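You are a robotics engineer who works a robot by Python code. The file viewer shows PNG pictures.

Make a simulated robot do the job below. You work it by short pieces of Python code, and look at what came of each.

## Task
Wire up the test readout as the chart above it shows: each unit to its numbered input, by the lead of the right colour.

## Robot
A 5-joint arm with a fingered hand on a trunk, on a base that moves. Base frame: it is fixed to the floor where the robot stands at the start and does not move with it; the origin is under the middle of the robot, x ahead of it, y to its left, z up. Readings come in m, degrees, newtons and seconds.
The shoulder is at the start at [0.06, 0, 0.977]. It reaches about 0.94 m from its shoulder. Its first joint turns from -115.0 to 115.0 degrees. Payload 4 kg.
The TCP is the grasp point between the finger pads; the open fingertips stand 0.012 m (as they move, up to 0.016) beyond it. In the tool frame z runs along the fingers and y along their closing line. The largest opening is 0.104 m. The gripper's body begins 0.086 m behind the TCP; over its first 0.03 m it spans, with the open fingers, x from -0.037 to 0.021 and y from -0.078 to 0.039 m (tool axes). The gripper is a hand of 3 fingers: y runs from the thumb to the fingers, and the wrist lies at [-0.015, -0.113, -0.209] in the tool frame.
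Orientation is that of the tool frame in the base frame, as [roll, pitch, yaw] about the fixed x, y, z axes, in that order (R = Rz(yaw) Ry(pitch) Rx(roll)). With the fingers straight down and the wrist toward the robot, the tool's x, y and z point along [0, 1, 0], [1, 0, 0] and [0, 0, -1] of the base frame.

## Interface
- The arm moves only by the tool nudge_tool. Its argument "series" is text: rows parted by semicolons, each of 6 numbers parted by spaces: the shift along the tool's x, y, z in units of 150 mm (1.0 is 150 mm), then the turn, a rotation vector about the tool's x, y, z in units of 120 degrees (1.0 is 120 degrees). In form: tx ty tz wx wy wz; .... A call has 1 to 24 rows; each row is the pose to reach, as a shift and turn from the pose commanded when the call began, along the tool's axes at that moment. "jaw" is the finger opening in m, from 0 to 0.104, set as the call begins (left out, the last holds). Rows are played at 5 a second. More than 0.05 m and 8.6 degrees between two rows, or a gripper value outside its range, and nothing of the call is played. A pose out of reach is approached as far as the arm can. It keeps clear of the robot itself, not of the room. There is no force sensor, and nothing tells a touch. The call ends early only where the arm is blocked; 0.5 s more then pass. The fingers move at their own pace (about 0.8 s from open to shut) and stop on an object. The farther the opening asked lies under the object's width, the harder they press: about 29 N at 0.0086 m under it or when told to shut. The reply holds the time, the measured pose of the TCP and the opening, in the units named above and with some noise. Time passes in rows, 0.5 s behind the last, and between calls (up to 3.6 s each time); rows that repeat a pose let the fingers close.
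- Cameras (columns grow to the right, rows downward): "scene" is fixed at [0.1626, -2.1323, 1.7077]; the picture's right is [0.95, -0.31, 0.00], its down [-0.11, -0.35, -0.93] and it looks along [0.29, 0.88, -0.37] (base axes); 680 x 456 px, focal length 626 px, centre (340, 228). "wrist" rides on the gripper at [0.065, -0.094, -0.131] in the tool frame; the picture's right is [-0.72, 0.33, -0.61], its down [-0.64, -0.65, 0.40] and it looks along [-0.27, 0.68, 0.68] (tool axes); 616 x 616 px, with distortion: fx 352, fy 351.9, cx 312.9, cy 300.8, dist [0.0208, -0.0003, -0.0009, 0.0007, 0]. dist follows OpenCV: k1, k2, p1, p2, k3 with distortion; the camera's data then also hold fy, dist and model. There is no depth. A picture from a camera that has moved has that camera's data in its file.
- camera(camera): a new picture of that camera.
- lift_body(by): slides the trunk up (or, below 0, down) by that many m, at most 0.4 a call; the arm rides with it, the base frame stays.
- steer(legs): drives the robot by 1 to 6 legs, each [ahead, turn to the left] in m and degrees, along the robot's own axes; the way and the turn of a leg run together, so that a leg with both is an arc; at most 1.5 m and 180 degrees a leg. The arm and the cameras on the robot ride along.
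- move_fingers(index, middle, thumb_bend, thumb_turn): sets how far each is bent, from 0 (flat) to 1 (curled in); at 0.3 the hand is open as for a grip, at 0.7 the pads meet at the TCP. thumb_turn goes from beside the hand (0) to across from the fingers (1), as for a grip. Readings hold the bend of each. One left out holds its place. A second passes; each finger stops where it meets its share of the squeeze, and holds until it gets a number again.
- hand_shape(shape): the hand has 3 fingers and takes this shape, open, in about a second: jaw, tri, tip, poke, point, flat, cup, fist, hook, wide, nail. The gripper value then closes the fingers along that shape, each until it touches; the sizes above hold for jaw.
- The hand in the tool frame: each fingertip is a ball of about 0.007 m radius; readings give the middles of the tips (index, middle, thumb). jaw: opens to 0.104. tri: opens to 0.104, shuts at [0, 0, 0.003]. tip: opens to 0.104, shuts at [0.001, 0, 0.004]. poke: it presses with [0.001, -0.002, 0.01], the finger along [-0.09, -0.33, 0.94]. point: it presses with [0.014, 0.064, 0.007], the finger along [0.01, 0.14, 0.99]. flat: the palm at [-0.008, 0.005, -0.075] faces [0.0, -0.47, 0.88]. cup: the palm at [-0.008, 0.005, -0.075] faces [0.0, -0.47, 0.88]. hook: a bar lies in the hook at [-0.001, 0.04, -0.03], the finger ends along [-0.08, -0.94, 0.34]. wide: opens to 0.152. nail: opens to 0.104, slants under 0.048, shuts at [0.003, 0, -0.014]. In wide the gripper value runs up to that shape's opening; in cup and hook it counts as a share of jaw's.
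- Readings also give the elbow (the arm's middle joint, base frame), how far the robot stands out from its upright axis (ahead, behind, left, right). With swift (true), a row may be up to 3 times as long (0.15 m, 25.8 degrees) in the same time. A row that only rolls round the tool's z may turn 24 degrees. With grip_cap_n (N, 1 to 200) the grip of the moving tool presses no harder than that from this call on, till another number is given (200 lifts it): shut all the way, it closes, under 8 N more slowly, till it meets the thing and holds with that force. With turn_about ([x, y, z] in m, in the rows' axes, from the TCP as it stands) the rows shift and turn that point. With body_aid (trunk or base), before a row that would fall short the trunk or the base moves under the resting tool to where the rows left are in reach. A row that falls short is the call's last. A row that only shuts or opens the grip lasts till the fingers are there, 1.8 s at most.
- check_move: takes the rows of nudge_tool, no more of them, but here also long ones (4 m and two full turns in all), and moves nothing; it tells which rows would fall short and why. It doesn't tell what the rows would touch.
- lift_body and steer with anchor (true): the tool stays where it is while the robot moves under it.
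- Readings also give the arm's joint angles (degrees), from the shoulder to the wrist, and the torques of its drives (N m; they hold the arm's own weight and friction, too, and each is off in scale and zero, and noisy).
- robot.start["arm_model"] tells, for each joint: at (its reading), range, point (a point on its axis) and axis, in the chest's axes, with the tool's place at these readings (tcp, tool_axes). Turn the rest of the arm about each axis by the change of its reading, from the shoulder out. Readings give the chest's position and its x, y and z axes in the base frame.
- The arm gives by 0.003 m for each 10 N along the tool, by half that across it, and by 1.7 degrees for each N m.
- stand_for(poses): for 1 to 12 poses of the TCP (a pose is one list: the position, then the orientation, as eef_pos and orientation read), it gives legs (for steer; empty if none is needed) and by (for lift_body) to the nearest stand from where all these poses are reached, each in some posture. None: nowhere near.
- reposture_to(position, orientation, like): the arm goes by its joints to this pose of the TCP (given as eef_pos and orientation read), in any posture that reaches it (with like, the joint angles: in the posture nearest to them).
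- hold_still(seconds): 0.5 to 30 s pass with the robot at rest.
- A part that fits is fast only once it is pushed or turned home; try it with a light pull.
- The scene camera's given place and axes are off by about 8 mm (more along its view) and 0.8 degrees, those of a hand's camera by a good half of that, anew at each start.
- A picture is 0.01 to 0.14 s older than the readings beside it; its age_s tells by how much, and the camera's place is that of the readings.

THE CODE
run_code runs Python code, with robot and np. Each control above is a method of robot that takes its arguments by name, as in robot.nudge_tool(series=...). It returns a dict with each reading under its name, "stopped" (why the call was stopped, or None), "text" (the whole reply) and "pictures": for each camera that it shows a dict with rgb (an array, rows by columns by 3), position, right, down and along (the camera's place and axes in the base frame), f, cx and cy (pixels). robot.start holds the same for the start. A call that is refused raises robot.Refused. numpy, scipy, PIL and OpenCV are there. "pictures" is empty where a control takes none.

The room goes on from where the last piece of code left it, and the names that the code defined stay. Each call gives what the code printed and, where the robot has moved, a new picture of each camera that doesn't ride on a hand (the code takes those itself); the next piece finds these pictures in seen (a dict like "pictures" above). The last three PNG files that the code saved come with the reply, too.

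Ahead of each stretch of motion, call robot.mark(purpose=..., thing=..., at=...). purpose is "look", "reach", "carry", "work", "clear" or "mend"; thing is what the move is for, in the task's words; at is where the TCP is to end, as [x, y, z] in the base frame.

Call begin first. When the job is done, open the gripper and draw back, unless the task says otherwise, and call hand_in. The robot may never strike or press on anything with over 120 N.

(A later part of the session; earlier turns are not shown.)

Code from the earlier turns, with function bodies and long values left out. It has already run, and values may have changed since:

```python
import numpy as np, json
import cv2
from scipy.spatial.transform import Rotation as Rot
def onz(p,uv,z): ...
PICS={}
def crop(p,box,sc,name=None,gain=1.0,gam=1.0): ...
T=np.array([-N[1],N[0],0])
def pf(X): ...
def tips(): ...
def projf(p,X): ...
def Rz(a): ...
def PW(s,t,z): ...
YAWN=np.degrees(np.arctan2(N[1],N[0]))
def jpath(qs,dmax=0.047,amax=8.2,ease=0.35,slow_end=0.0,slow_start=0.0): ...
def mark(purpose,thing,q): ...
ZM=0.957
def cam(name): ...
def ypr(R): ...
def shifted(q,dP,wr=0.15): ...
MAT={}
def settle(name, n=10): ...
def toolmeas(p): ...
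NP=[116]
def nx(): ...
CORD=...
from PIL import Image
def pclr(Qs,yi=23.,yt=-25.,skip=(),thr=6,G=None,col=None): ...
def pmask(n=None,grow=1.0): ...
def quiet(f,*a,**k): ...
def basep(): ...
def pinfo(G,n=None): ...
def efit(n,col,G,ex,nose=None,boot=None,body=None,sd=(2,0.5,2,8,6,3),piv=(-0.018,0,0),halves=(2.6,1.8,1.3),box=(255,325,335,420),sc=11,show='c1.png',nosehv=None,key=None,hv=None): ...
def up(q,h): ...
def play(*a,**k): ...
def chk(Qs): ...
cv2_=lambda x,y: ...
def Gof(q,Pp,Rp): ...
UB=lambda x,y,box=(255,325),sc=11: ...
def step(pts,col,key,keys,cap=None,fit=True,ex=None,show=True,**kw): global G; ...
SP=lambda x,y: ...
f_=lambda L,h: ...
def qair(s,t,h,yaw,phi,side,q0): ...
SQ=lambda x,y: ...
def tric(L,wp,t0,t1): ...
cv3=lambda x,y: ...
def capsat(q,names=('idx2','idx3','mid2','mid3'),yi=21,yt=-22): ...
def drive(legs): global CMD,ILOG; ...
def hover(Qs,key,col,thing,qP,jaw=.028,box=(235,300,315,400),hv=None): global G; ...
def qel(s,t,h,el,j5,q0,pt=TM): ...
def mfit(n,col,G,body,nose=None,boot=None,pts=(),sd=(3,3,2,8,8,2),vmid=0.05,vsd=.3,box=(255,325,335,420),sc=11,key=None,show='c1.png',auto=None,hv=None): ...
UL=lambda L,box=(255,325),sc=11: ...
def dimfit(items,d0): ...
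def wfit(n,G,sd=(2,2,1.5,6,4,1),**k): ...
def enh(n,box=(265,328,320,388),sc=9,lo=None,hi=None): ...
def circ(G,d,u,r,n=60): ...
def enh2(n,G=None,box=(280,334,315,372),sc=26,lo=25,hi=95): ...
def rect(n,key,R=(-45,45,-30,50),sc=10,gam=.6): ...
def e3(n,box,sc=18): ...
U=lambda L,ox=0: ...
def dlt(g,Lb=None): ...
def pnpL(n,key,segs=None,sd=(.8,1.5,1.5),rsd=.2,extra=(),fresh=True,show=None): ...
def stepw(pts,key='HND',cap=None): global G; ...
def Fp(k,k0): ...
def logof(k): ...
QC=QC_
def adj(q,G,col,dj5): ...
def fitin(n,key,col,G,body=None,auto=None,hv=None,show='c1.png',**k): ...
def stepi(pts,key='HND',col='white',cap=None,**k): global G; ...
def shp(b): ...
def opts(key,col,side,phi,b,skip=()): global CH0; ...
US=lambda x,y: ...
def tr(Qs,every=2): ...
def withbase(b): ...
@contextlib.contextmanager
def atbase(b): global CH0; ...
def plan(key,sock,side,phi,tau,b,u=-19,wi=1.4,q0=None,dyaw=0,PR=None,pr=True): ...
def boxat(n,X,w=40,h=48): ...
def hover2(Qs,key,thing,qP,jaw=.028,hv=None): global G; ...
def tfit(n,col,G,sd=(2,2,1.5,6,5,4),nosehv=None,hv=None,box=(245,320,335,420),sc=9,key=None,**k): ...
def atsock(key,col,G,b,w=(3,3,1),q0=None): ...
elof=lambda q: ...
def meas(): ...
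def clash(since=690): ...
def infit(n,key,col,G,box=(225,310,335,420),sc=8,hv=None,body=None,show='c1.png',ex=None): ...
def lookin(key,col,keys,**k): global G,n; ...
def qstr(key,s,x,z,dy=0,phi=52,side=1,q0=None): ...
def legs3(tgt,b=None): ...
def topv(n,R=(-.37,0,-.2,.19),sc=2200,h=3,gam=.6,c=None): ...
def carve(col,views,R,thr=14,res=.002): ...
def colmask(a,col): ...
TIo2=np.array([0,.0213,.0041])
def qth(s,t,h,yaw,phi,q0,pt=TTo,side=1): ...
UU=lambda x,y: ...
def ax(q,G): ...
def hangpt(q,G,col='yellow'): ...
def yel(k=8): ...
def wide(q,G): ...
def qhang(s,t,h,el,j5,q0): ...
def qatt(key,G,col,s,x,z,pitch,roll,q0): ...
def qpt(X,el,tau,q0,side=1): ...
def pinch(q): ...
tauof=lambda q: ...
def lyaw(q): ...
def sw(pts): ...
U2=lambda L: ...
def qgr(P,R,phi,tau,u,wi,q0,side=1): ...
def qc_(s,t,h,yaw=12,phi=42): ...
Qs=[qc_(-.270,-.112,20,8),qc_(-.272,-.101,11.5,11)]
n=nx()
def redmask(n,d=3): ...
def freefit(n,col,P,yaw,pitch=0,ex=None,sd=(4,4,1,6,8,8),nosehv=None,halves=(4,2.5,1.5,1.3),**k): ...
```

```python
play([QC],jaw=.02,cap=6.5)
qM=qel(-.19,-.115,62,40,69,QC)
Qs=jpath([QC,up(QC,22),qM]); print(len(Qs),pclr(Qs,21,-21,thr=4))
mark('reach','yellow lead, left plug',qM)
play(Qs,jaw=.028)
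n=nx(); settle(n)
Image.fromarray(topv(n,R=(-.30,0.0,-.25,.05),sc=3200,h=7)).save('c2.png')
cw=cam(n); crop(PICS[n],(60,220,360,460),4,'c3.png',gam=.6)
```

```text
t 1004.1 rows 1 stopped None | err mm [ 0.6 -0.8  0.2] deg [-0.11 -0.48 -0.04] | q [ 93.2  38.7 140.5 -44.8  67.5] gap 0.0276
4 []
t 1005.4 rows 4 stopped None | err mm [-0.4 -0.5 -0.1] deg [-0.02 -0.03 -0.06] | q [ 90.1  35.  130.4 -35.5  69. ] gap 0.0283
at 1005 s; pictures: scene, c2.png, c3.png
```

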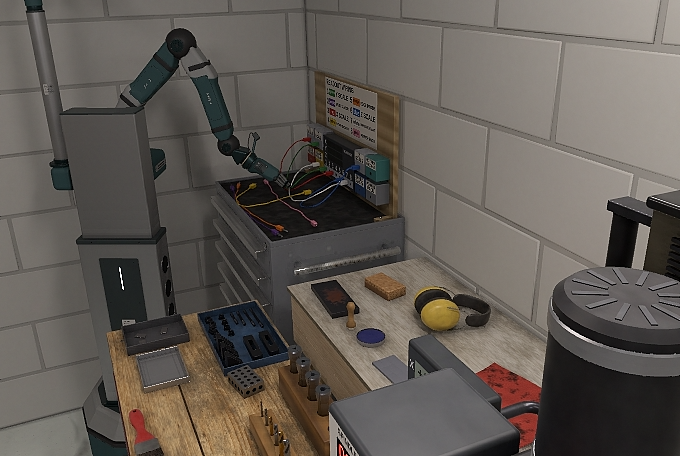

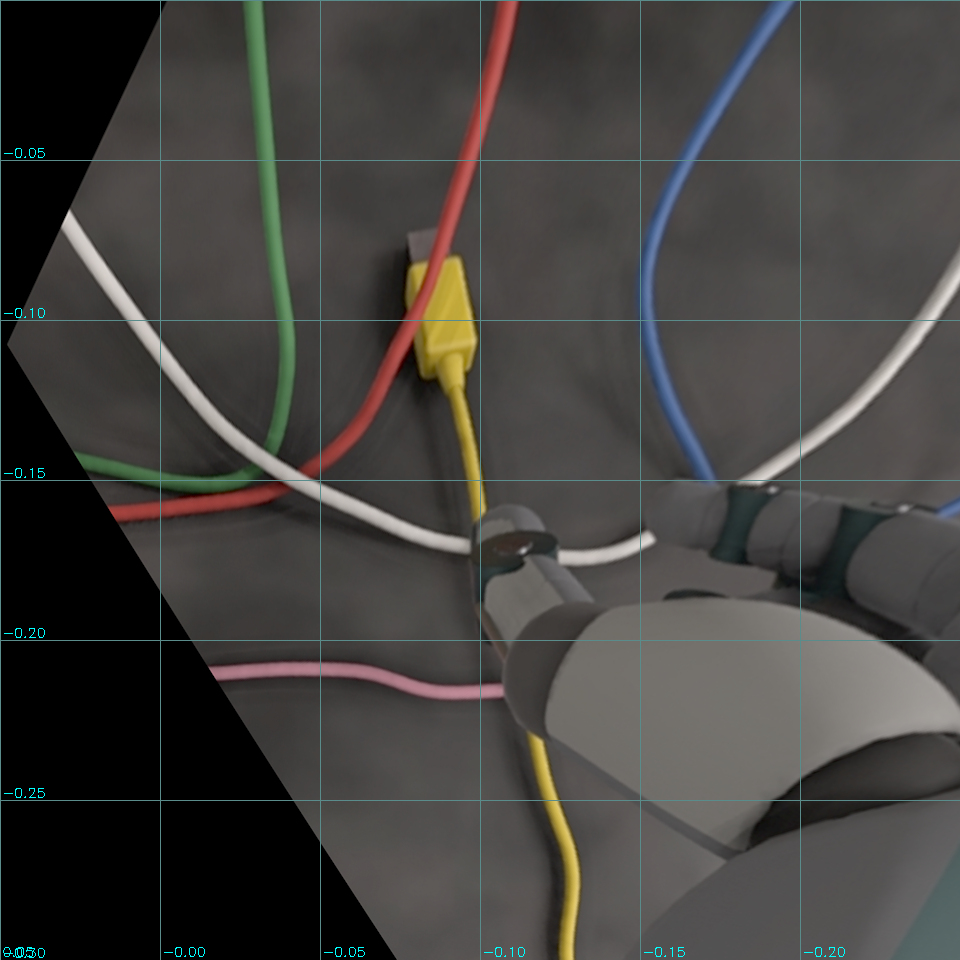

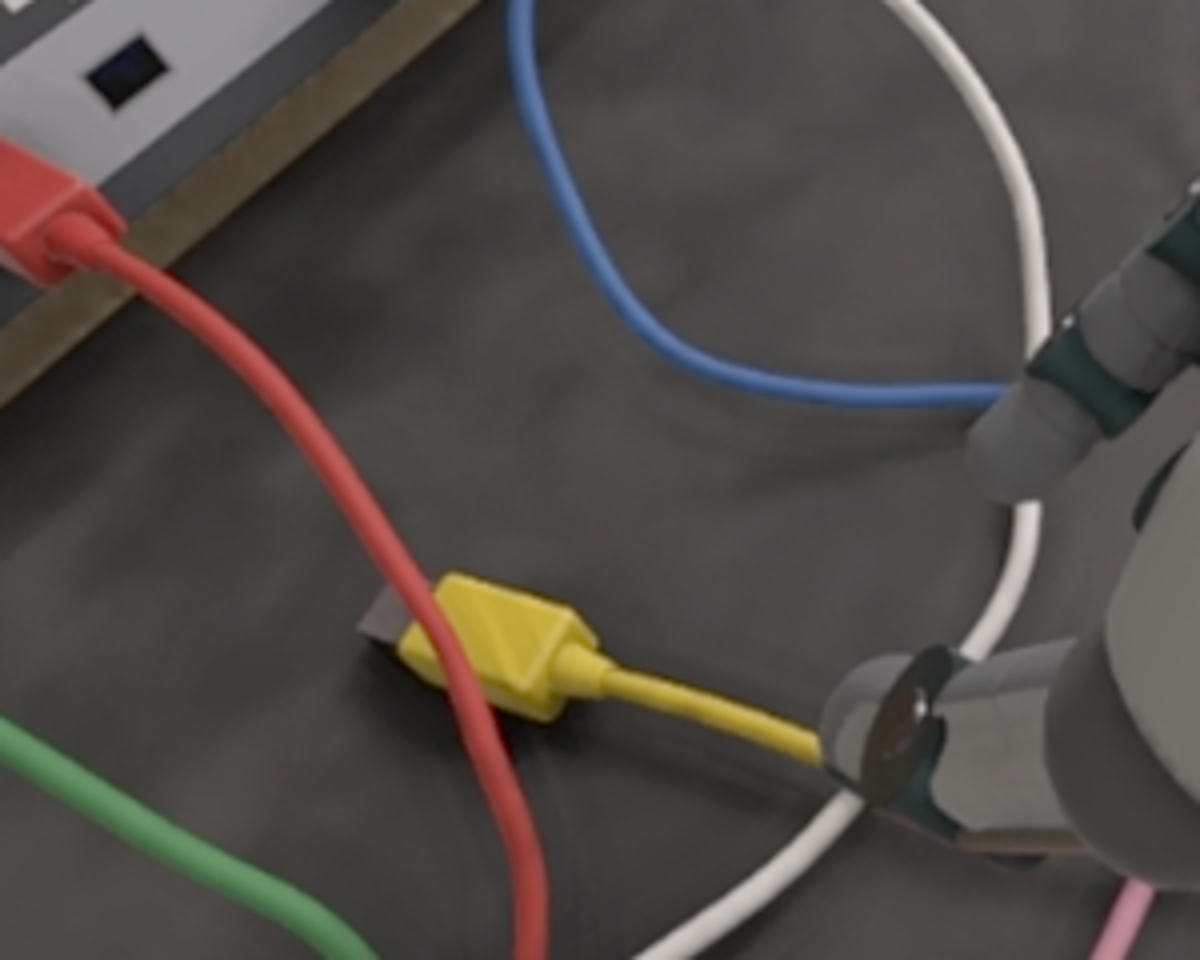

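```python
Py,Ry=freefit(n,'yellow',PW(-.0845,-.085,ZM+.007),10,8,halves=(3,2,1.5,1.3))
cw=cam(n)
# red strand from two views
def curve(n,test,box):
    a=PICS[n]['rgb'].astype(np.float32); m=test(a); m[:box[1]]=0; m[box[3]:]=0; m[:,:box[0]]=0; m[:,box[2]:]=0; ys_,xs_=np.nonzero(m); return np.c_[xs_,ys_].astype(float)
isred=lambda a:((a[...,0]>2.0*a[...,1])&(a[...,0]>2.0*a[...,2])&(a[...,0]>50))
A=curve(n,isred,(90,280,220,470)); 
nb='w%d'%(NP[0]-4); cb=cam(nb); B=curve(nb,isred,(0,200,100,450)); print(nb,len(A),len(B))
from scipy.ndimage import distance_transform_edt
mb=isred(PICS[nb]['rgb'].astype(np.float32)); db=distance_transform_edt(mb)
out=[]
for y in range(300,470,15):
    r_=A[A[:,1]==y]
    if not len(r_): continue
    u=np.array([r_[:,0].mean(),y]); hh=np.arange(2,75,.5); X=np.array([onz(cw,u,ZM+h/1000) for h in hh]); uv=np.round(projf(cb,X)).astype(int); ok=(uv>=0).all(1)&(uv<616).all(1); sc_=np.where(ok,db[uv[:,1].clip(0,615),uv[:,0].clip(0,615)],0)
    if sc_.max()>0: h=(hh*sc_**2).sum()/(sc_**2).sum(); out.append(onz(cw,u,ZM+h/1000)); print((pf(out[-1])-[0,0,ZM]).round(3))
```

```text
efit [-2.3  0.6  0.2  1.8 -5.9  0.4  0.2] sd [1.1 0.3 0.9 2.3 2.6 0.9 0.1] n 51 0 rms px 0.14
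tau 7.6  phi 48.1 skew 3.7 index [-109.   -30.8   47.9] thumb [-112.3   11.3   52.6]
front [-0.0868 -0.0848  0.0077] ypr [10.4  2.1  1.9]
w499 1814 1946
[-0.066 -0.095  0.037]
[-0.091 -0.089  0.046]
[-0.102 -0.085  0.042]
[-0.11  -0.081  0.036]
[-0.117 -0.077  0.031]
[-0.123 -0.072  0.025]
[-0.131 -0.068  0.021]
[-0.138 -0.063  0.017]
[-0.142 -0.057  0.013]
[-0.146 -0.051  0.011]
at 1005 s; pictures: c1.png
```

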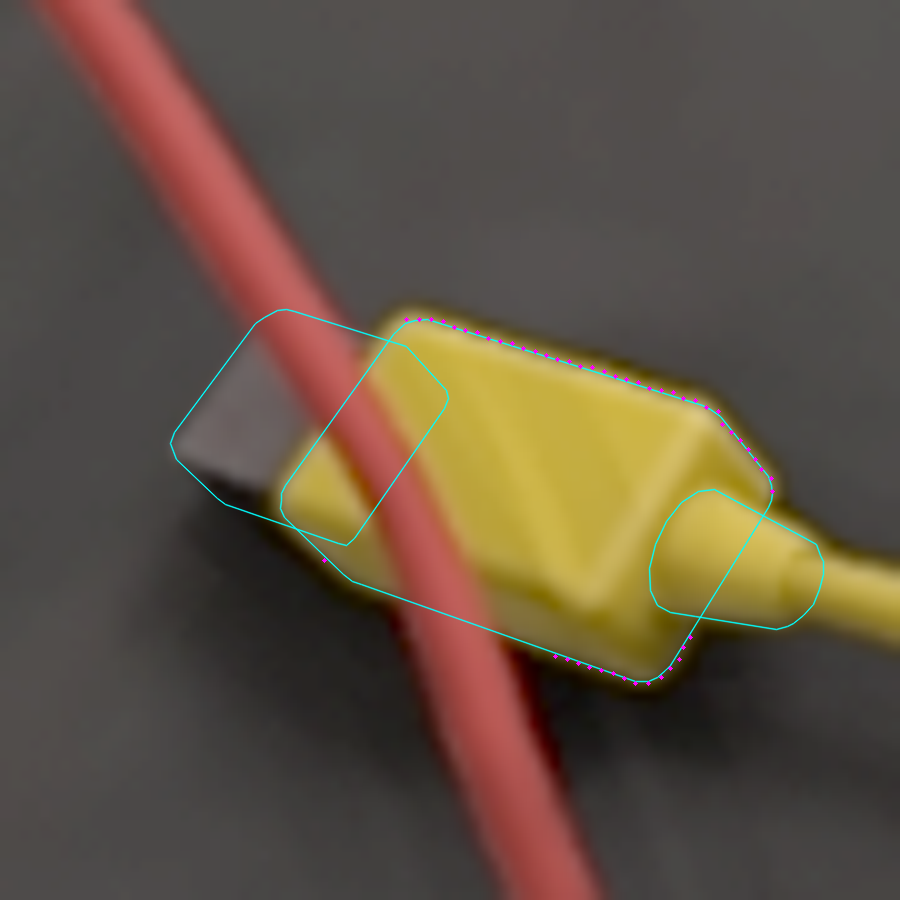

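```python
CORD['red i3']=np.array([PW(a,b,ZM+c_) for a,b,c_ in [(-.037,-.097,.069),(-.066,-.094,.06),(-.091,-.089,.047),(-.11,-.081,.036),(-.123,-.072,.025),(-.138,-.063,.017),(-.146,-.051,.011),(-.158,-.025,.008)]])
CORD['white']=np.array([PW(a,b,ZM+c_) for a,b,c_ in [(-.037,.035,.07),(-.08,.03,.055),(-.125,.0,.035),(-.15,-.045,.016),(-.17,-.09,.007),(-.175,-.13,.004),(-.155,-.175,.011),(-.13,-.20,.028),(-.095,-.215,.048),(-.037,-.221,.069)]])
CORD['red X']=CORD['red X'][:9]
MAT['yellowL']=(np.r_[Py[:2],ZM+.0072],YAWN+10.4)
W=[(-.152,-.091,36,22),(-.138,-.083,16,23),(-.123,-.0725,11,25),(-.105,-.068,10,26),(-.103,-.074,10,26),(-.103,-.083,10,25),(-.103,-.092,10,25)]
Qs=[];q=QC
for s_,t_,h_,y_ in W: q=qth(s_,t_,h_,y_,44,q); Qs.append(q)
print(pclr(Qs,21,-22,thr=3))
```

```text
[ 87.5  42.9 122.  -38.6  59.5] tau 1.7 index [-0.1355 -0.1311  0.034 ] thumb [-0.152 -0.091  0.036]
[ 86.2  46.8 118.6 -38.6  60. ] tau 2.3 index [-0.1208 -0.1228  0.0135] thumb [-0.138 -0.083  0.016]
[ 84.7  48.4 116.2 -38.5  59.3] tau 1.5 index [-0.1044 -0.1117  0.0092] thumb [-0.123  -0.0725  0.011 ]
[ 83.7  49.6 112.9 -36.4  59.4] tau 1.5 index [-0.0857 -0.1069  0.0081] thumb [-0.105 -0.068  0.01 ]
[ 84.1  50.  112.3 -36.8  58.6] tau 0.6 index [-0.0837 -0.1129  0.0088] thumb [-0.103 -0.074  0.01 ]
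[ 84.9  50.1 111.8 -36.1  58.9] tau 1.0 index [-0.0844 -0.1222  0.0085] thumb [-0.103 -0.083  0.01 ]
[ 85.7  50.6 111.5 -37.4  57.6] tau -0.6 index [-0.0844 -0.1312  0.0097] thumb [-0.103 -0.092  0.01 ]
[(-11.6, 'th1', 'yellowL', 6), (-10.2, 'th2', '~red i3', 3), (-5.0, 'th1', '~red i3', 3), (0.0, 'th2', 'yellowL', 5), (1.1, 'idx1', 'mat', 3), (1.6, 'th1', 'mat', 6)]
at 1005 s; pictures: none, as the robot has not moved
```

```python
mark('mend','yellow lead, left plug: turn it for the grip',Qs[-1])
play(jpath([QC,Qs[0]])+Qs[1:]+[shifted(Qs[-1],T*.003)])
n=nx(); settle(n)
Image.fromarray(topv(n,R=(-.20,-.02,-.19,-.01),sc=5000,h=7)).save('c2.png')
crop(PICS[n],(200,300,360,450),7,'c3.png',gam=.6)
```

```text
t 1007.6 rows 9 stopped None | err mm [ 0.1 -0.4  0.1] deg [ 0.27 -0.2  -0.22] | q [ 85.4  50.6 111.6 -37.7  58.1] gap 0.0314
at 1008 s; pictures: scene, c2.png, c3.png
```

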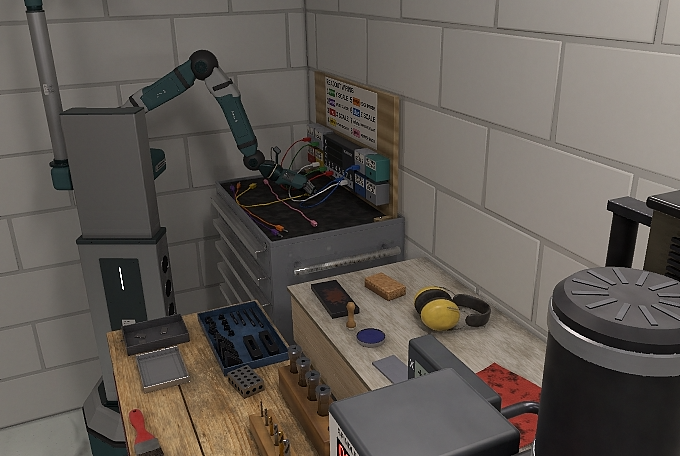

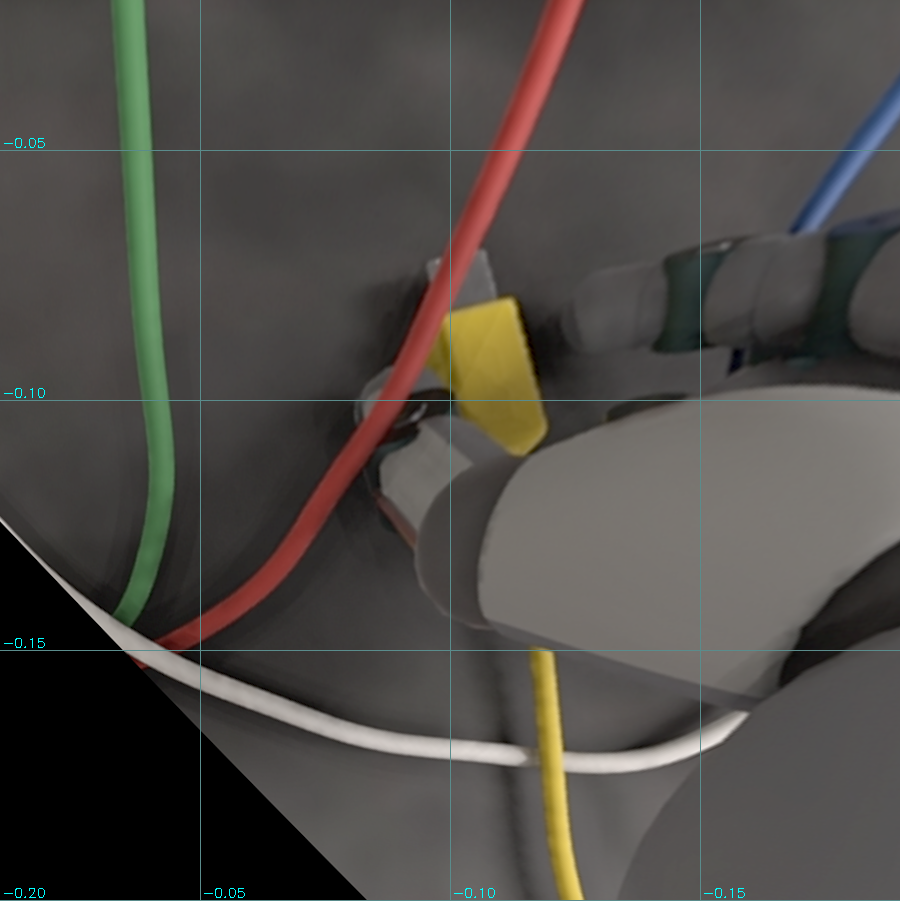

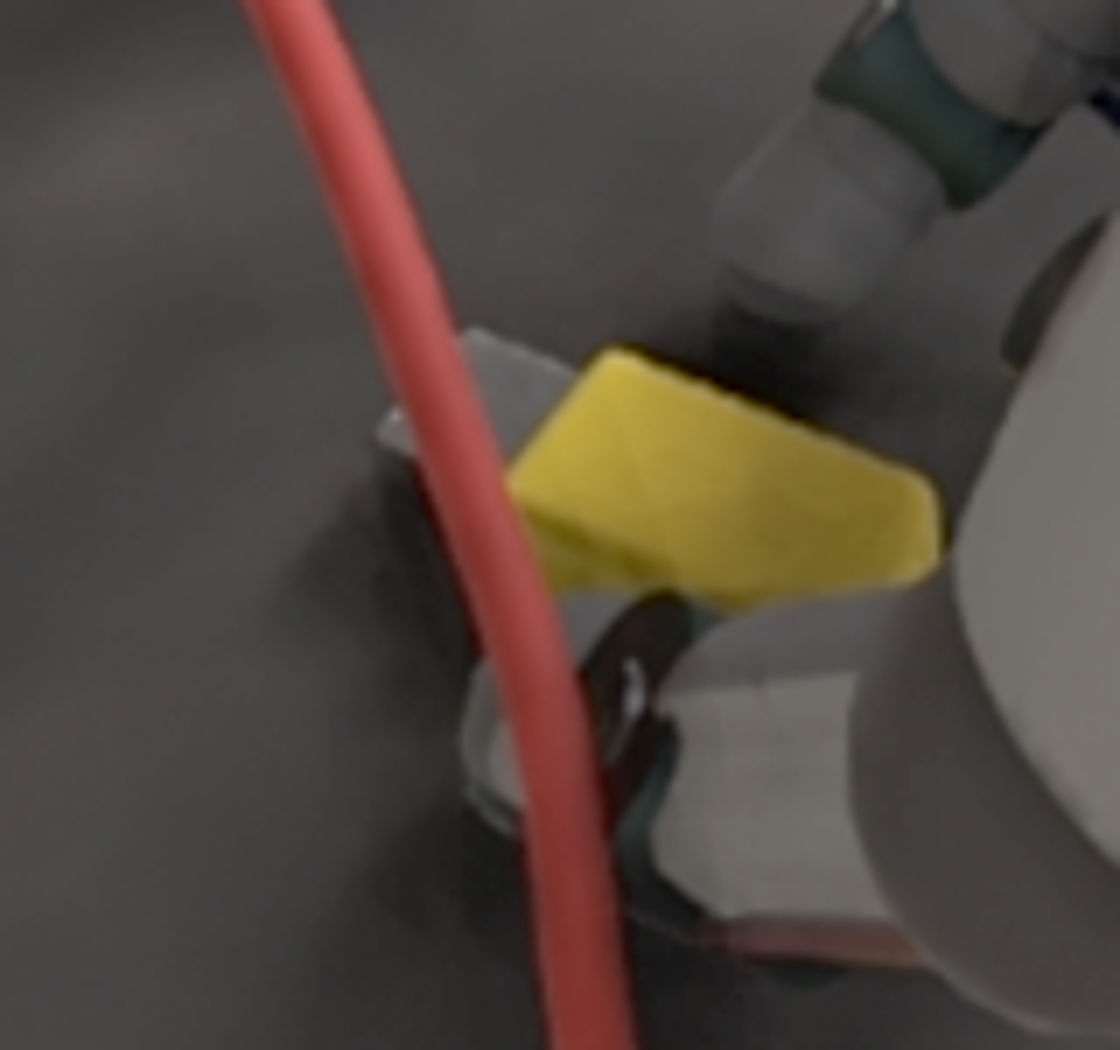

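```python
W=[(-.099,-.083,10,25),(-.087,-.082,10,26),(-.080,-.084,9.5,26),(-.079,-.092,9.5,26),(-.079,-.099,9.5,25),(-.085,-.092,10,25)]
Qs=[];q=QC
for s_,t_,h_,y_ in W: q=qth(s_,t_,h_,y_,44,q); Qs.append(q)
print(pclr(Qs,21,-22,thr=3,skip=('yellowL',)))
```

```text
[ 84.8  50.4 110.9 -35.3  59.2] tau 1.3 index [-0.0804 -0.1222  0.0083] thumb [-0.099 -0.083  0.01 ]
[ 84.3  51.3 108.7 -34.8  58.3] tau 0.3 index [-0.0677 -0.1209  0.0091] thumb [-0.087 -0.082  0.01 ]
[ 84.2  51.9 107.1 -33.7  58.4] tau 0.4 index [-0.0607 -0.1229  0.0085] thumb [-0.08   -0.084   0.0095]
[ 84.8  52.4 106.7 -34.6  57.3] tau -0.9 index [-0.0597 -0.1309  0.0095] thumb [-0.079  -0.092   0.0095]
[ 85.4  52.4 106.1 -33.4  58. ] tau -0.0 index [-0.0604 -0.1382  0.0088] thumb [-0.079  -0.099   0.0095]
[ 85.1  51.6 107.6 -33.7  58.7] tau 0.7 index [-0.0664 -0.1312  0.0087] thumb [-0.085 -0.092  0.01 ]
[(-7.2, 'th2', '~red i3', 1), (-4.4, 'mid3', '~blue i6', 4), (-3.4, 'mid2', '~blue i6', 4), (-2.5, 'th3', '~red i3', 2), (1.1, 'th1', 'mat', 4), (1.3, 'idx1', 'mat', 0), (2.1, 'th1', '~red i3', 0)]
at 1008 s; pictures: none, as the robot has not moved
```

```python
play(Qs[:2])
n=nx(); settle(n)
Image.fromarray(topv(n,R=(-.20,-.02,-.19,-.01),sc=5000,h=7)).save('c2.png')
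Py,Ry=freefit(n,'yellow',PW(-.0855,-.103,ZM+.007),8,2,halves=(4,2.5,1.5,1.3),sd=(4,4,.7,4,4,8))
```

```text
t 1008.6 rows 2 stopped None | err mm [-0.6  0.6  0.3] deg [ 0.13 -0.41 -0.1 ] | q [ 84.2  51.6 108.6 -35.3  58.6] gap 0.0314
efit [ 0.7  1.  -0.  -0.   0.6  3.7  0. ] sd [0.6 0.5 0.7 4.  3.9 4.9 0.2] n 12 0 rms px 0.12
tau -0.6  phi 47.1 skew 14.2 index [ 12.1 -21.4   4. ] thumb [ 1.2 20.1  4.4]
front [-0.0849 -0.1018  0.0069] ypr [11.7  2.6  0.1]
at 1009 s; pictures: scene, c2.png, c1.png
```

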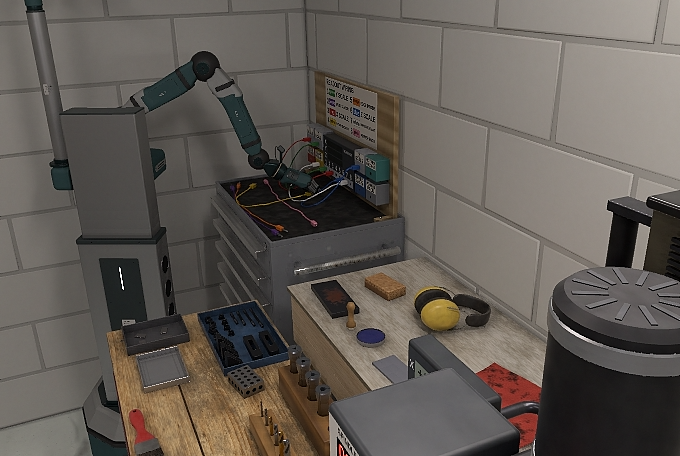

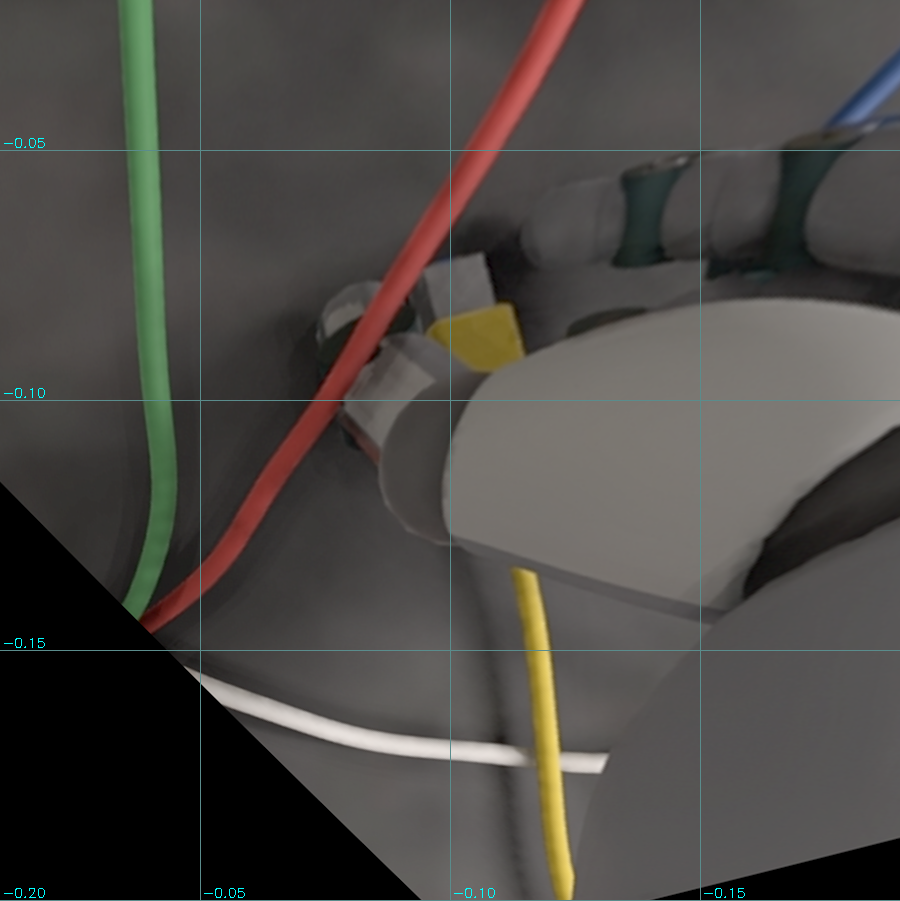

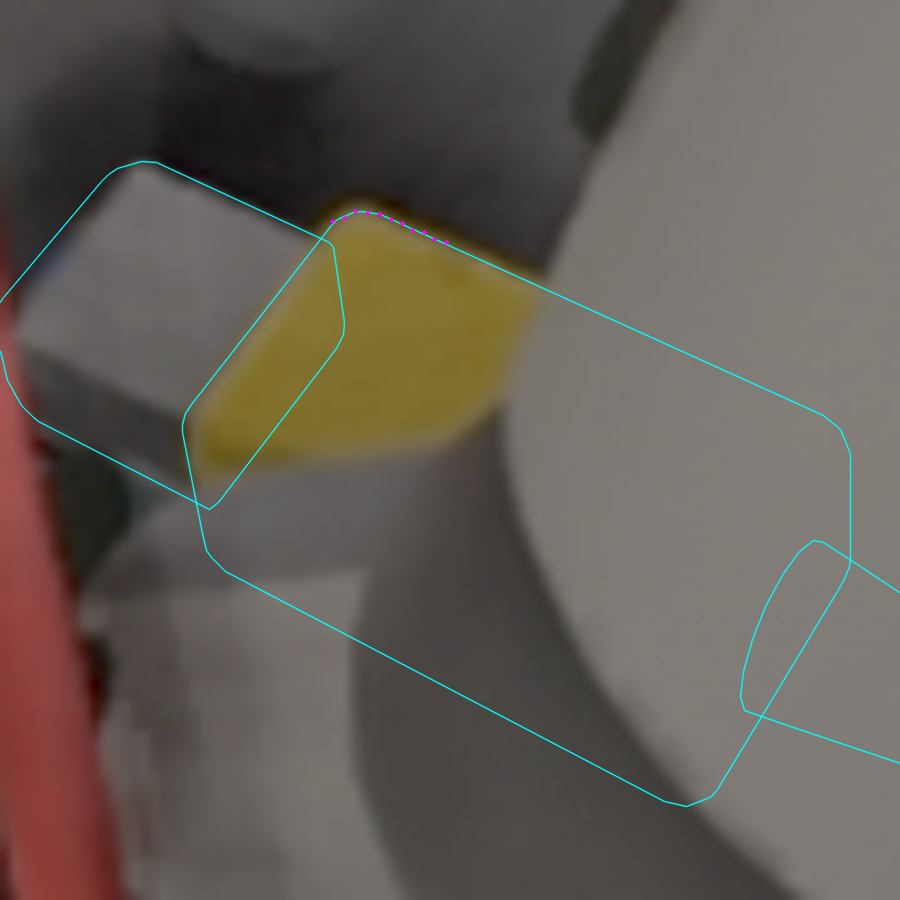

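```python
W=[(-.080,-.084,9.5,26),(-.079,-.092,9.5,26),(-.079,-.098,9.5,25),(-.086,-.090,10,25),(-.104,-.087,11,24)]
Qs=[];q=QC
for s_,t_,h_,y_ in W: q=quiet(qth,s_,t_,h_,y_,44,q); Qs.append(q)
play(Qs)
n=nx(); settle(n)
Image.fromarray(topv(n,R=(-.20,-.02,-.19,-.01),sc=5000,h=7)).save('c2.png')
Py,Ry=freefit(n,'yellow',PW(-.0855,-.109,ZM+.007),3,2,halves=(5,2.5,1.5,1.3),sd=(4,4,.7,4,4,8),nosehv=(-.33,-.33,-.33))
```

```text
t 1010.2 rows 5 stopped None | err mm [ 0.5 -0.6  0.1] deg [-0.03 -0.34 -0.03] | q [ 85.3  50.  111.5 -35.1  60. ] gap 0.0274
efit [ 1.8 -1.6 -0.3 -6.4  3.6  5.4 -0.1] sd [0.5 0.3 0.7 2.2 1.8 1.2 0.2] n 36 12 rms px 0.30
tau 6.7  phi 49.6 skew 15.7 index [ -5.3 -15.7   1.2] thumb [-17.   24.2   5.7]
front [-0.0836 -0.1104  0.0065] ypr [ 8.4  5.6 -6.2]
at 1010 s; pictures: scene, c2.png, c1.png
```

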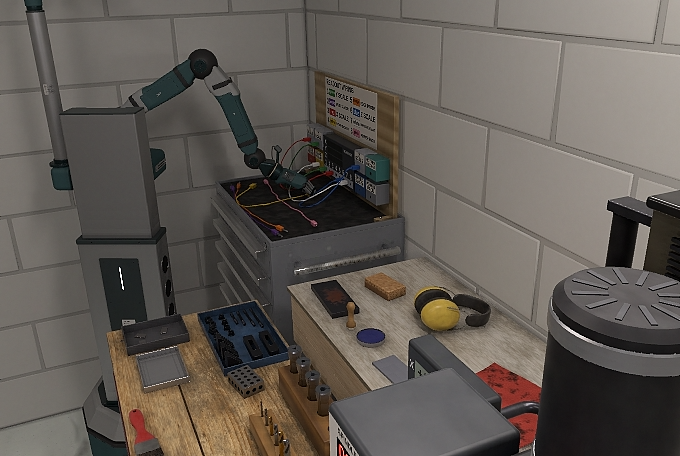

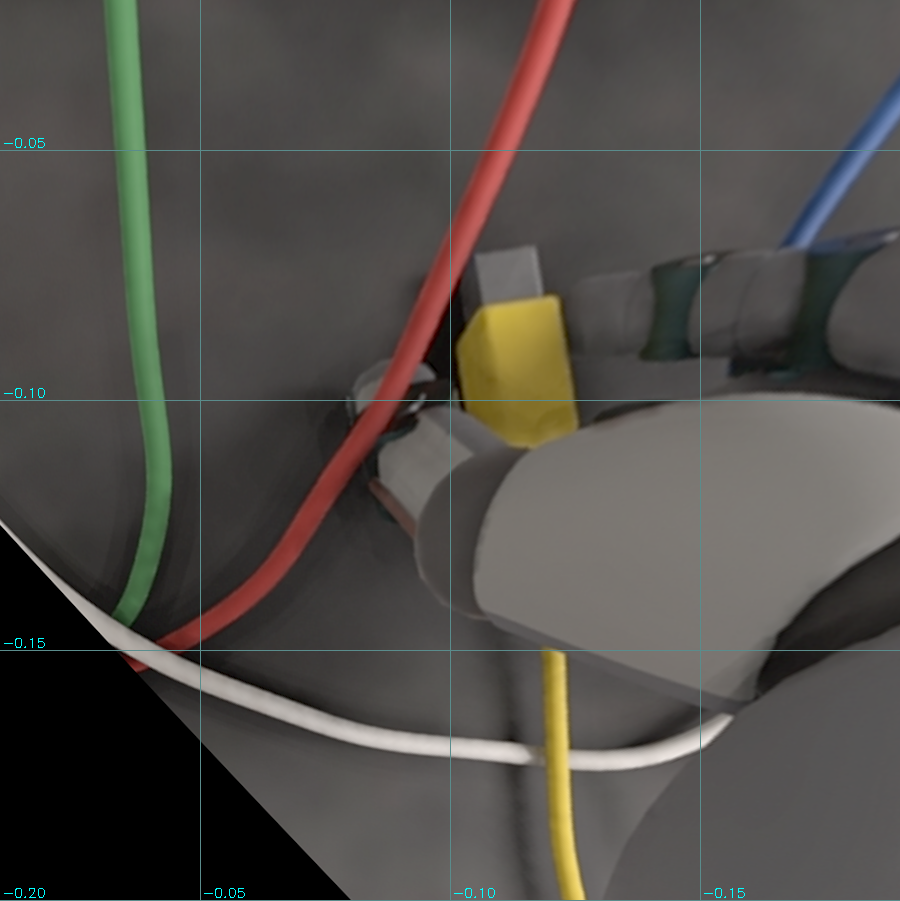

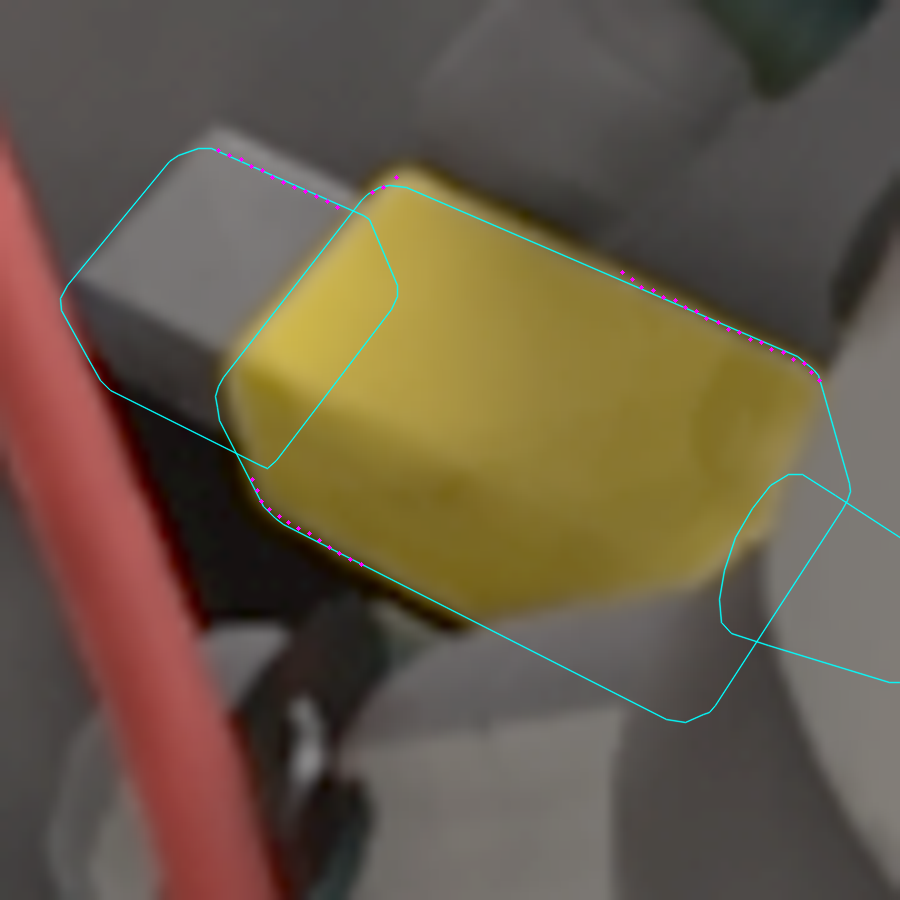

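```python
bx=boxat(n,PW(-.0855,-.109,ZM+.007)+Rz(YAWN+3)@[-.010,0,0],45,45); print(bx)
def U(pts,bx=None,sc=10): return np.array(pts,float)/sc-.5+np.array(bx[:2])
Pt,Rt=toolmeas(PICS[n]); g=(Rt.T@(Py-Pt),Rt.T@Rz(YAWN)@Rot.from_euler('ZYX',[7,3,10],degrees=True).as_matrix())
g=efit(n,'yellow',g,np.ones((616,616),bool),body=U([(405,167),(460,192),(560,238),(660,286),(760,334),(812,366),(226,372),(238,440),(258,495),(300,535),(380,578),(440,610),(300,262),(345,205)],bx),nose=U([(215,128),(280,157),(340,186),(150,195),(100,255),(80,330),(110,385),(170,420)],bx),sd=(4,4,1.5,15,8,8),piv=(-.002,0,0),halves=(1,),box=bx,sc=10)
Py,Ry=Pt+Rt@g[0],Rt@g[1]; print('front',(pf(Py)-[0,0,ZM]).round(4),'ypr',ypr(Rz(YAWN).T@Ry))
```

```text
(260, 321, 350, 411)
efit [ -2.    1.5   2.  -12.3   3.   -0.5   0.2] sd [0.9 0.9 1.1 4.3 1.5 1.3 0.2] n 14 8 rms px 0.66
tau 2.5  phi 50.0 skew 17.1 index [ -2.8 -16.8   0.1] thumb [-15.5  23.1   1.7]
front [-0.0856 -0.1094  0.0087] ypr [ 7.   6.  -2.3]
at 1010 s; pictures: c1.png
```

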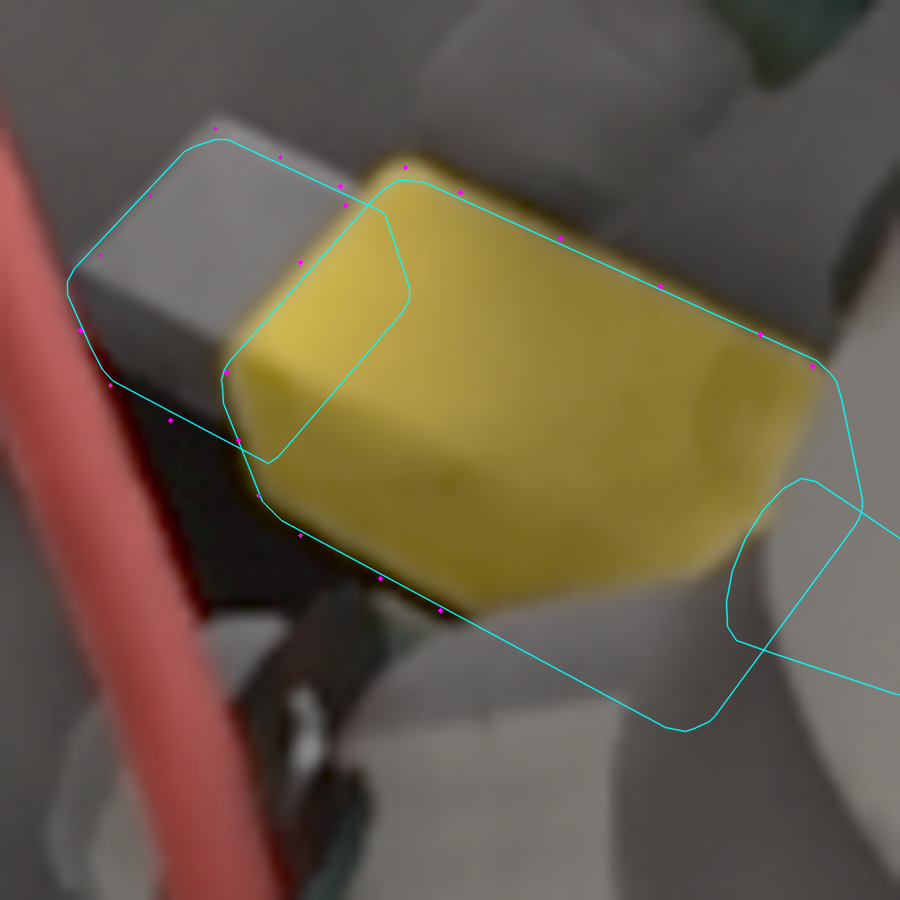

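```python
MAT['yellowL']=(PW(-.085,-.110,ZM+.0072),YAWN+7)
W=[(-.098,-.131,9,24),(-.116,-.133,9,23),(-.128,-.129,9,22),(-.129,-.120,9,23),(-.129,-.112,9,23),(-.127,-.124,9.5,22),(-.112,-.1285,10,22),(-.097,-.1285,10,22)]
Qs=[];q=QC
for s_,t_,h_,y_ in W: q=qth(s_,t_,h_,y_,44,q,pt=TIo2); Qs.append(q)
print(pclr(Qs,21,-22,thr=3))
play(Qs[:6])
n=nx(); settle(n)
Image.fromarray(topv(n,R=(-.20,-.02,-.19,-.01),sc=5000,h=7)).save('c2.png')
Py,Ry=freefit(n,'yellow',PW(-.085,-.109,ZM+.007),0,3,halves=(5,2.5,1.5,1.3),sd=(4,4,.7,3,4,8))
```

```text
[ 86.1  49.5 113.8 -37.8  58.6] tau 0.6 index [-0.098 -0.131  0.009] thumb [-0.1159 -0.0915  0.0102]
[ 87.   48.4 117.  -39.6  58.8] tau 0.9 index [-0.116 -0.133  0.009] thumb [-0.1332 -0.0932  0.0104]
[ 87.1  47.1 119.2 -39.3  60.4] tau 2.7 index [-0.128 -0.129  0.009] thumb [-0.1445 -0.0889  0.0117]
[ 86.3  47.  120.  -40.4  59.9] tau 2.2 index [-0.129 -0.12   0.009] thumb [-0.1462 -0.0802  0.0114]
[ 85.6  46.5 120.4 -39.2  61.1] tau 3.6 index [-0.129 -0.112  0.009] thumb [-0.1462 -0.0723  0.0124]
[ 86.6  46.8 119.2 -38.3  61.1] tau 3.6 index [-0.127  -0.124   0.0095] thumb [-0.1435 -0.084   0.0129]
[ 86.4  47.6 116.1 -35.8  61.4] tau 3.9 index [-0.112  -0.1285  0.01  ] thumb [-0.1285 -0.0885  0.0137]
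[ 85.9  48.3 113.1 -32.8  62.3] tau 4.9 index [-0.097  -0.1285  0.01  ] thumb [-0.1134 -0.0886  0.0144]
[(-0.6, 'idx1', 'yellowL', 6), (1.7, 'th1', 'mat', 0), (1.9, 'idx1', 'mat', 0), (1.9, 'th1', '~white', 4)]
t 1011.9 rows 6 stopped None | err mm [-0.6 -0.4 -0.4] deg [ 0.05 -0.18  0.  ] | q [ 86.6  46.9 119.2 -38.6  61.2] gap 0.0274
efit [-4.  -0.8 -0.2  0.6  4.9 -2.  -0. ] sd [1.  0.4 0.7 3.  2.9 0.9 0.2] n 19 0 rms px 0.56
tau -0.1  phi 51.2 skew 24.3 index [-39.2 -15.5  -2.5] thumb [-56.8  22.5  -2.8]
front [-0.089  -0.1099  0.0069] ypr [-2.   7.9  0.5]
at 1012 s; pictures: scene, c2.png, c1.png
```

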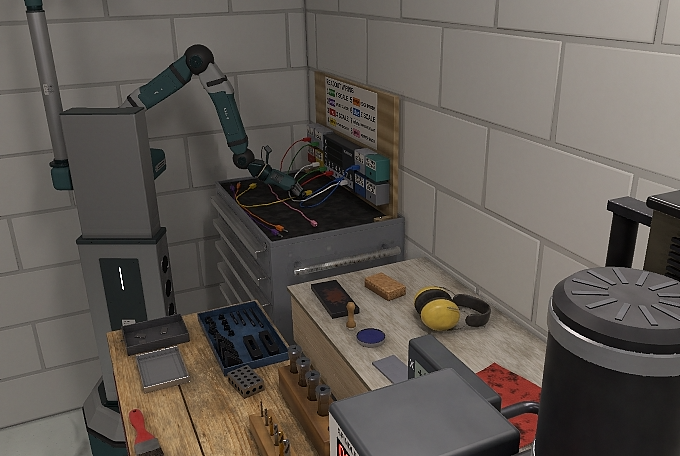

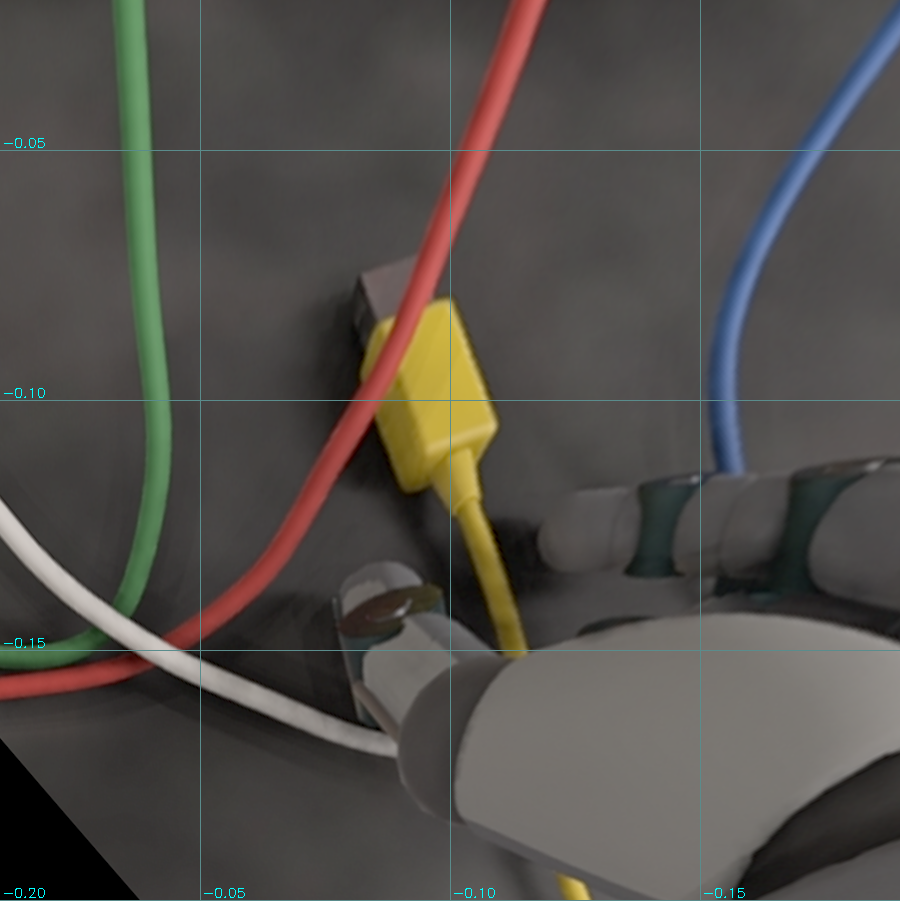

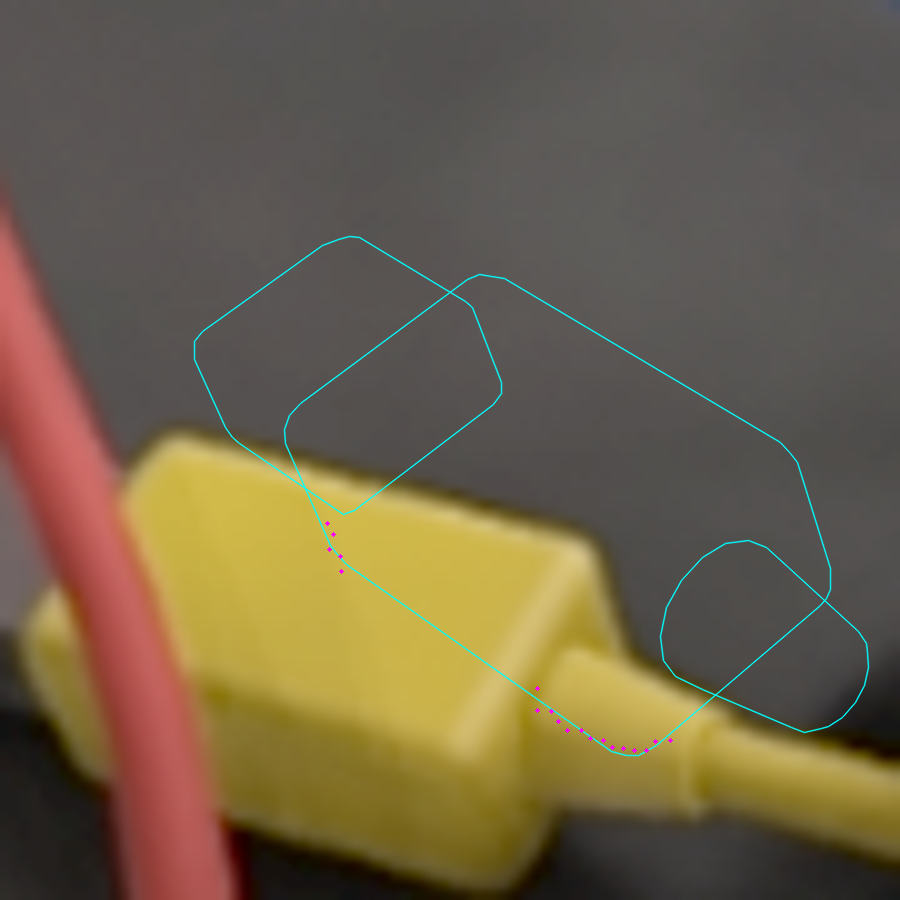

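```python
MAT['yellowL']=(PW(-.087,-.090,ZM+.0072),YAWN+20)
W=[(-.124,-.080,11,24),(-.104,-.0745,10,26),(-.089,-.074,9.5,26),(-.082,-.082,9.5,26),(-.080,-.095,9.5,25),(-.079,-.106,9.5,24),(-.079,-.114,9.5,23),(-.087,-.106,10.5,22),(-.108,-.103,13,20)]
Qs=[];q=QC
for s_,t_,h_,y_ in W: q=quiet(qth,s_,t_,h_,y_,41,q); Qs.append(q)
print([round(tauof(q)) for q in Qs],pclr(Qs,21,-22,thr=2))
play(Qs[:8])
n=nx(); settle(n)
Image.fromarray(topv(n,R=(-.20,-.02,-.19,-.01),sc=5000,h=7)).save('c2.png')
```

```text
[5, 4, 4, 4, 4, 4, 4, 7, 9] [(-10.4, 'th2', '~red i3', 2), (-10.1, 'th1', 'yellowL', 3), (-8.9, 'mid3', '~blue i6', 5), (-8.7, 'idx2', '~blue i6', 6), (-7.9, 'mid2', '~blue i6', 5), (-4.1, 'th1', '~red i3', 1), (-3.3, 'idx3', '~blue i6', 6), (-2.3, 'idx1', '~blue i6', 8), (-2.2, 'idx1', 'mat', 7), (-1.5, 'th3', '~red i3', 3), (0.3, 'th2', 'yellowL', 4), (1.0, 'th1', 'mat', 2)]
t 1014.0 rows 8 stopped None | err mm [ 1.4 -0.7  3.7] deg [-0.25 -0.81  0.05] | q [ 86.3  50.4 104.9 -24.3  61.1] gap 0.0289
at 1014 s; pictures: scene, c2.png
```

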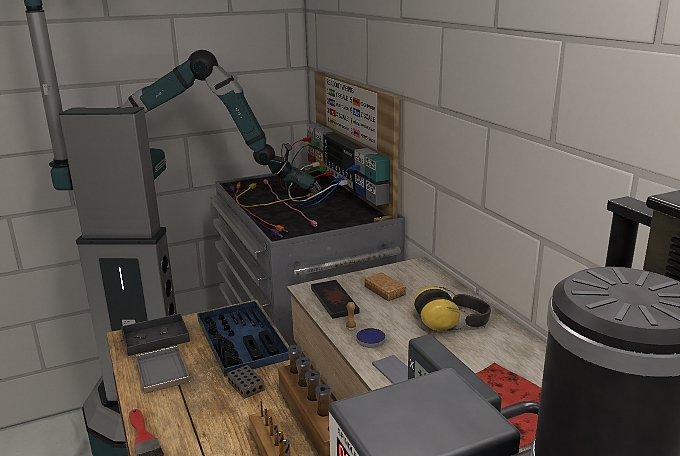

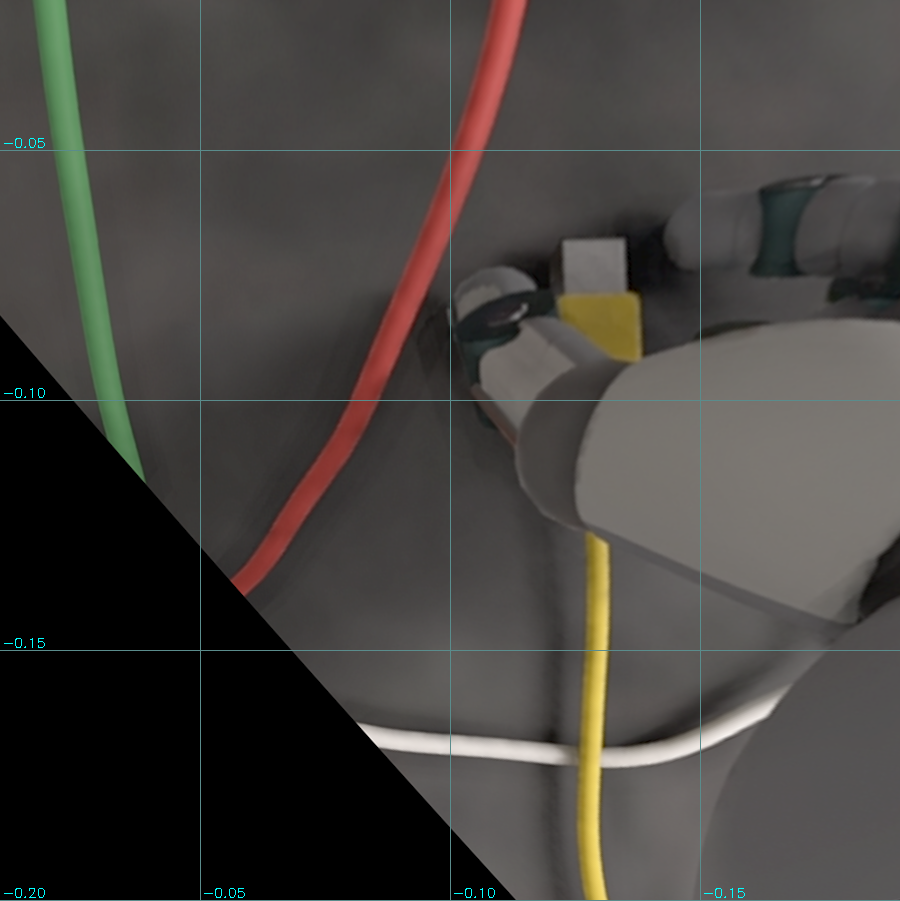

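```python
Py=PW(-.082,-.127,ZM+.0072); Ry=Rz(YAWN+0); MAT['yellowL']=(Py,YAWN+0.)
qg=qgr(Py,Ry,44,10,-17,2.5,QC); g=Gof(qg,Py,Ry); print(qg.round(1)); pinfo(g); print(pclr([qg],21,-22,thr=2))
atsock('i4','yellow',g,basep(),q0=[80,52,88,-15,qg[4]])
mark('reach','yellow lead, left plug',qg)
play([(QC+qg)/2+[0,-.3,0,0,0],qg])
n=nx(); settle(n); print(tips().round(4))
Py2,Ry2=freefit(n,'yellow',Py,0,2,halves=(4,2.5,1.5,1.3),sd=(4,4,.7,3,3,5))
```

```text
[ 87.2  49.3 110.5 -30.1  69.2]
tau 10.0  phi 44.0 skew 16.4 index [ -9.  -22.8   1.8] thumb [-22.7  20.6   8.5]
[(-5.6, 'idx1', '~blue i6', 0), (-4.4, 'idx2', '~blue i6', 0), (1.1, 'idx1', 'mat', 0)]
socket q [ 85.  48.  96. -14.  70.] rpy err [ 0.2 -0.1  2.4] [(3.7, 'th1', 'in i3')]
t 1014.9 rows 2 stopped None | err mm [-0.8 -1.3  1.3] deg [-0.09 -0.63 -0.16] | q [ 87.3  49.4 110.7 -31.   69.4] gap 0.0255
[[-0.0009  0.0223  0.0038]
 [-0.0092 -0.0045 -0.0471]
 [ 0.0002 -0.0218  0.0035]]
efit [ 0.3 -0.3  0.2  2.   2.4  0.5  0.1] sd [0.5 0.2 0.6 1.7 1.5 0.7 0.1] n 65 0 rms px 0.13
tau 6.4  phi 49.3 skew 16.5 index [-12.2 -22.3   1.4] thumb [-24.3  19.8   7.1]
front [-0.0817 -0.1273  0.0073] ypr [0.5 4.4 2. ]
at 1015 s; pictures: scene, c1.png
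```

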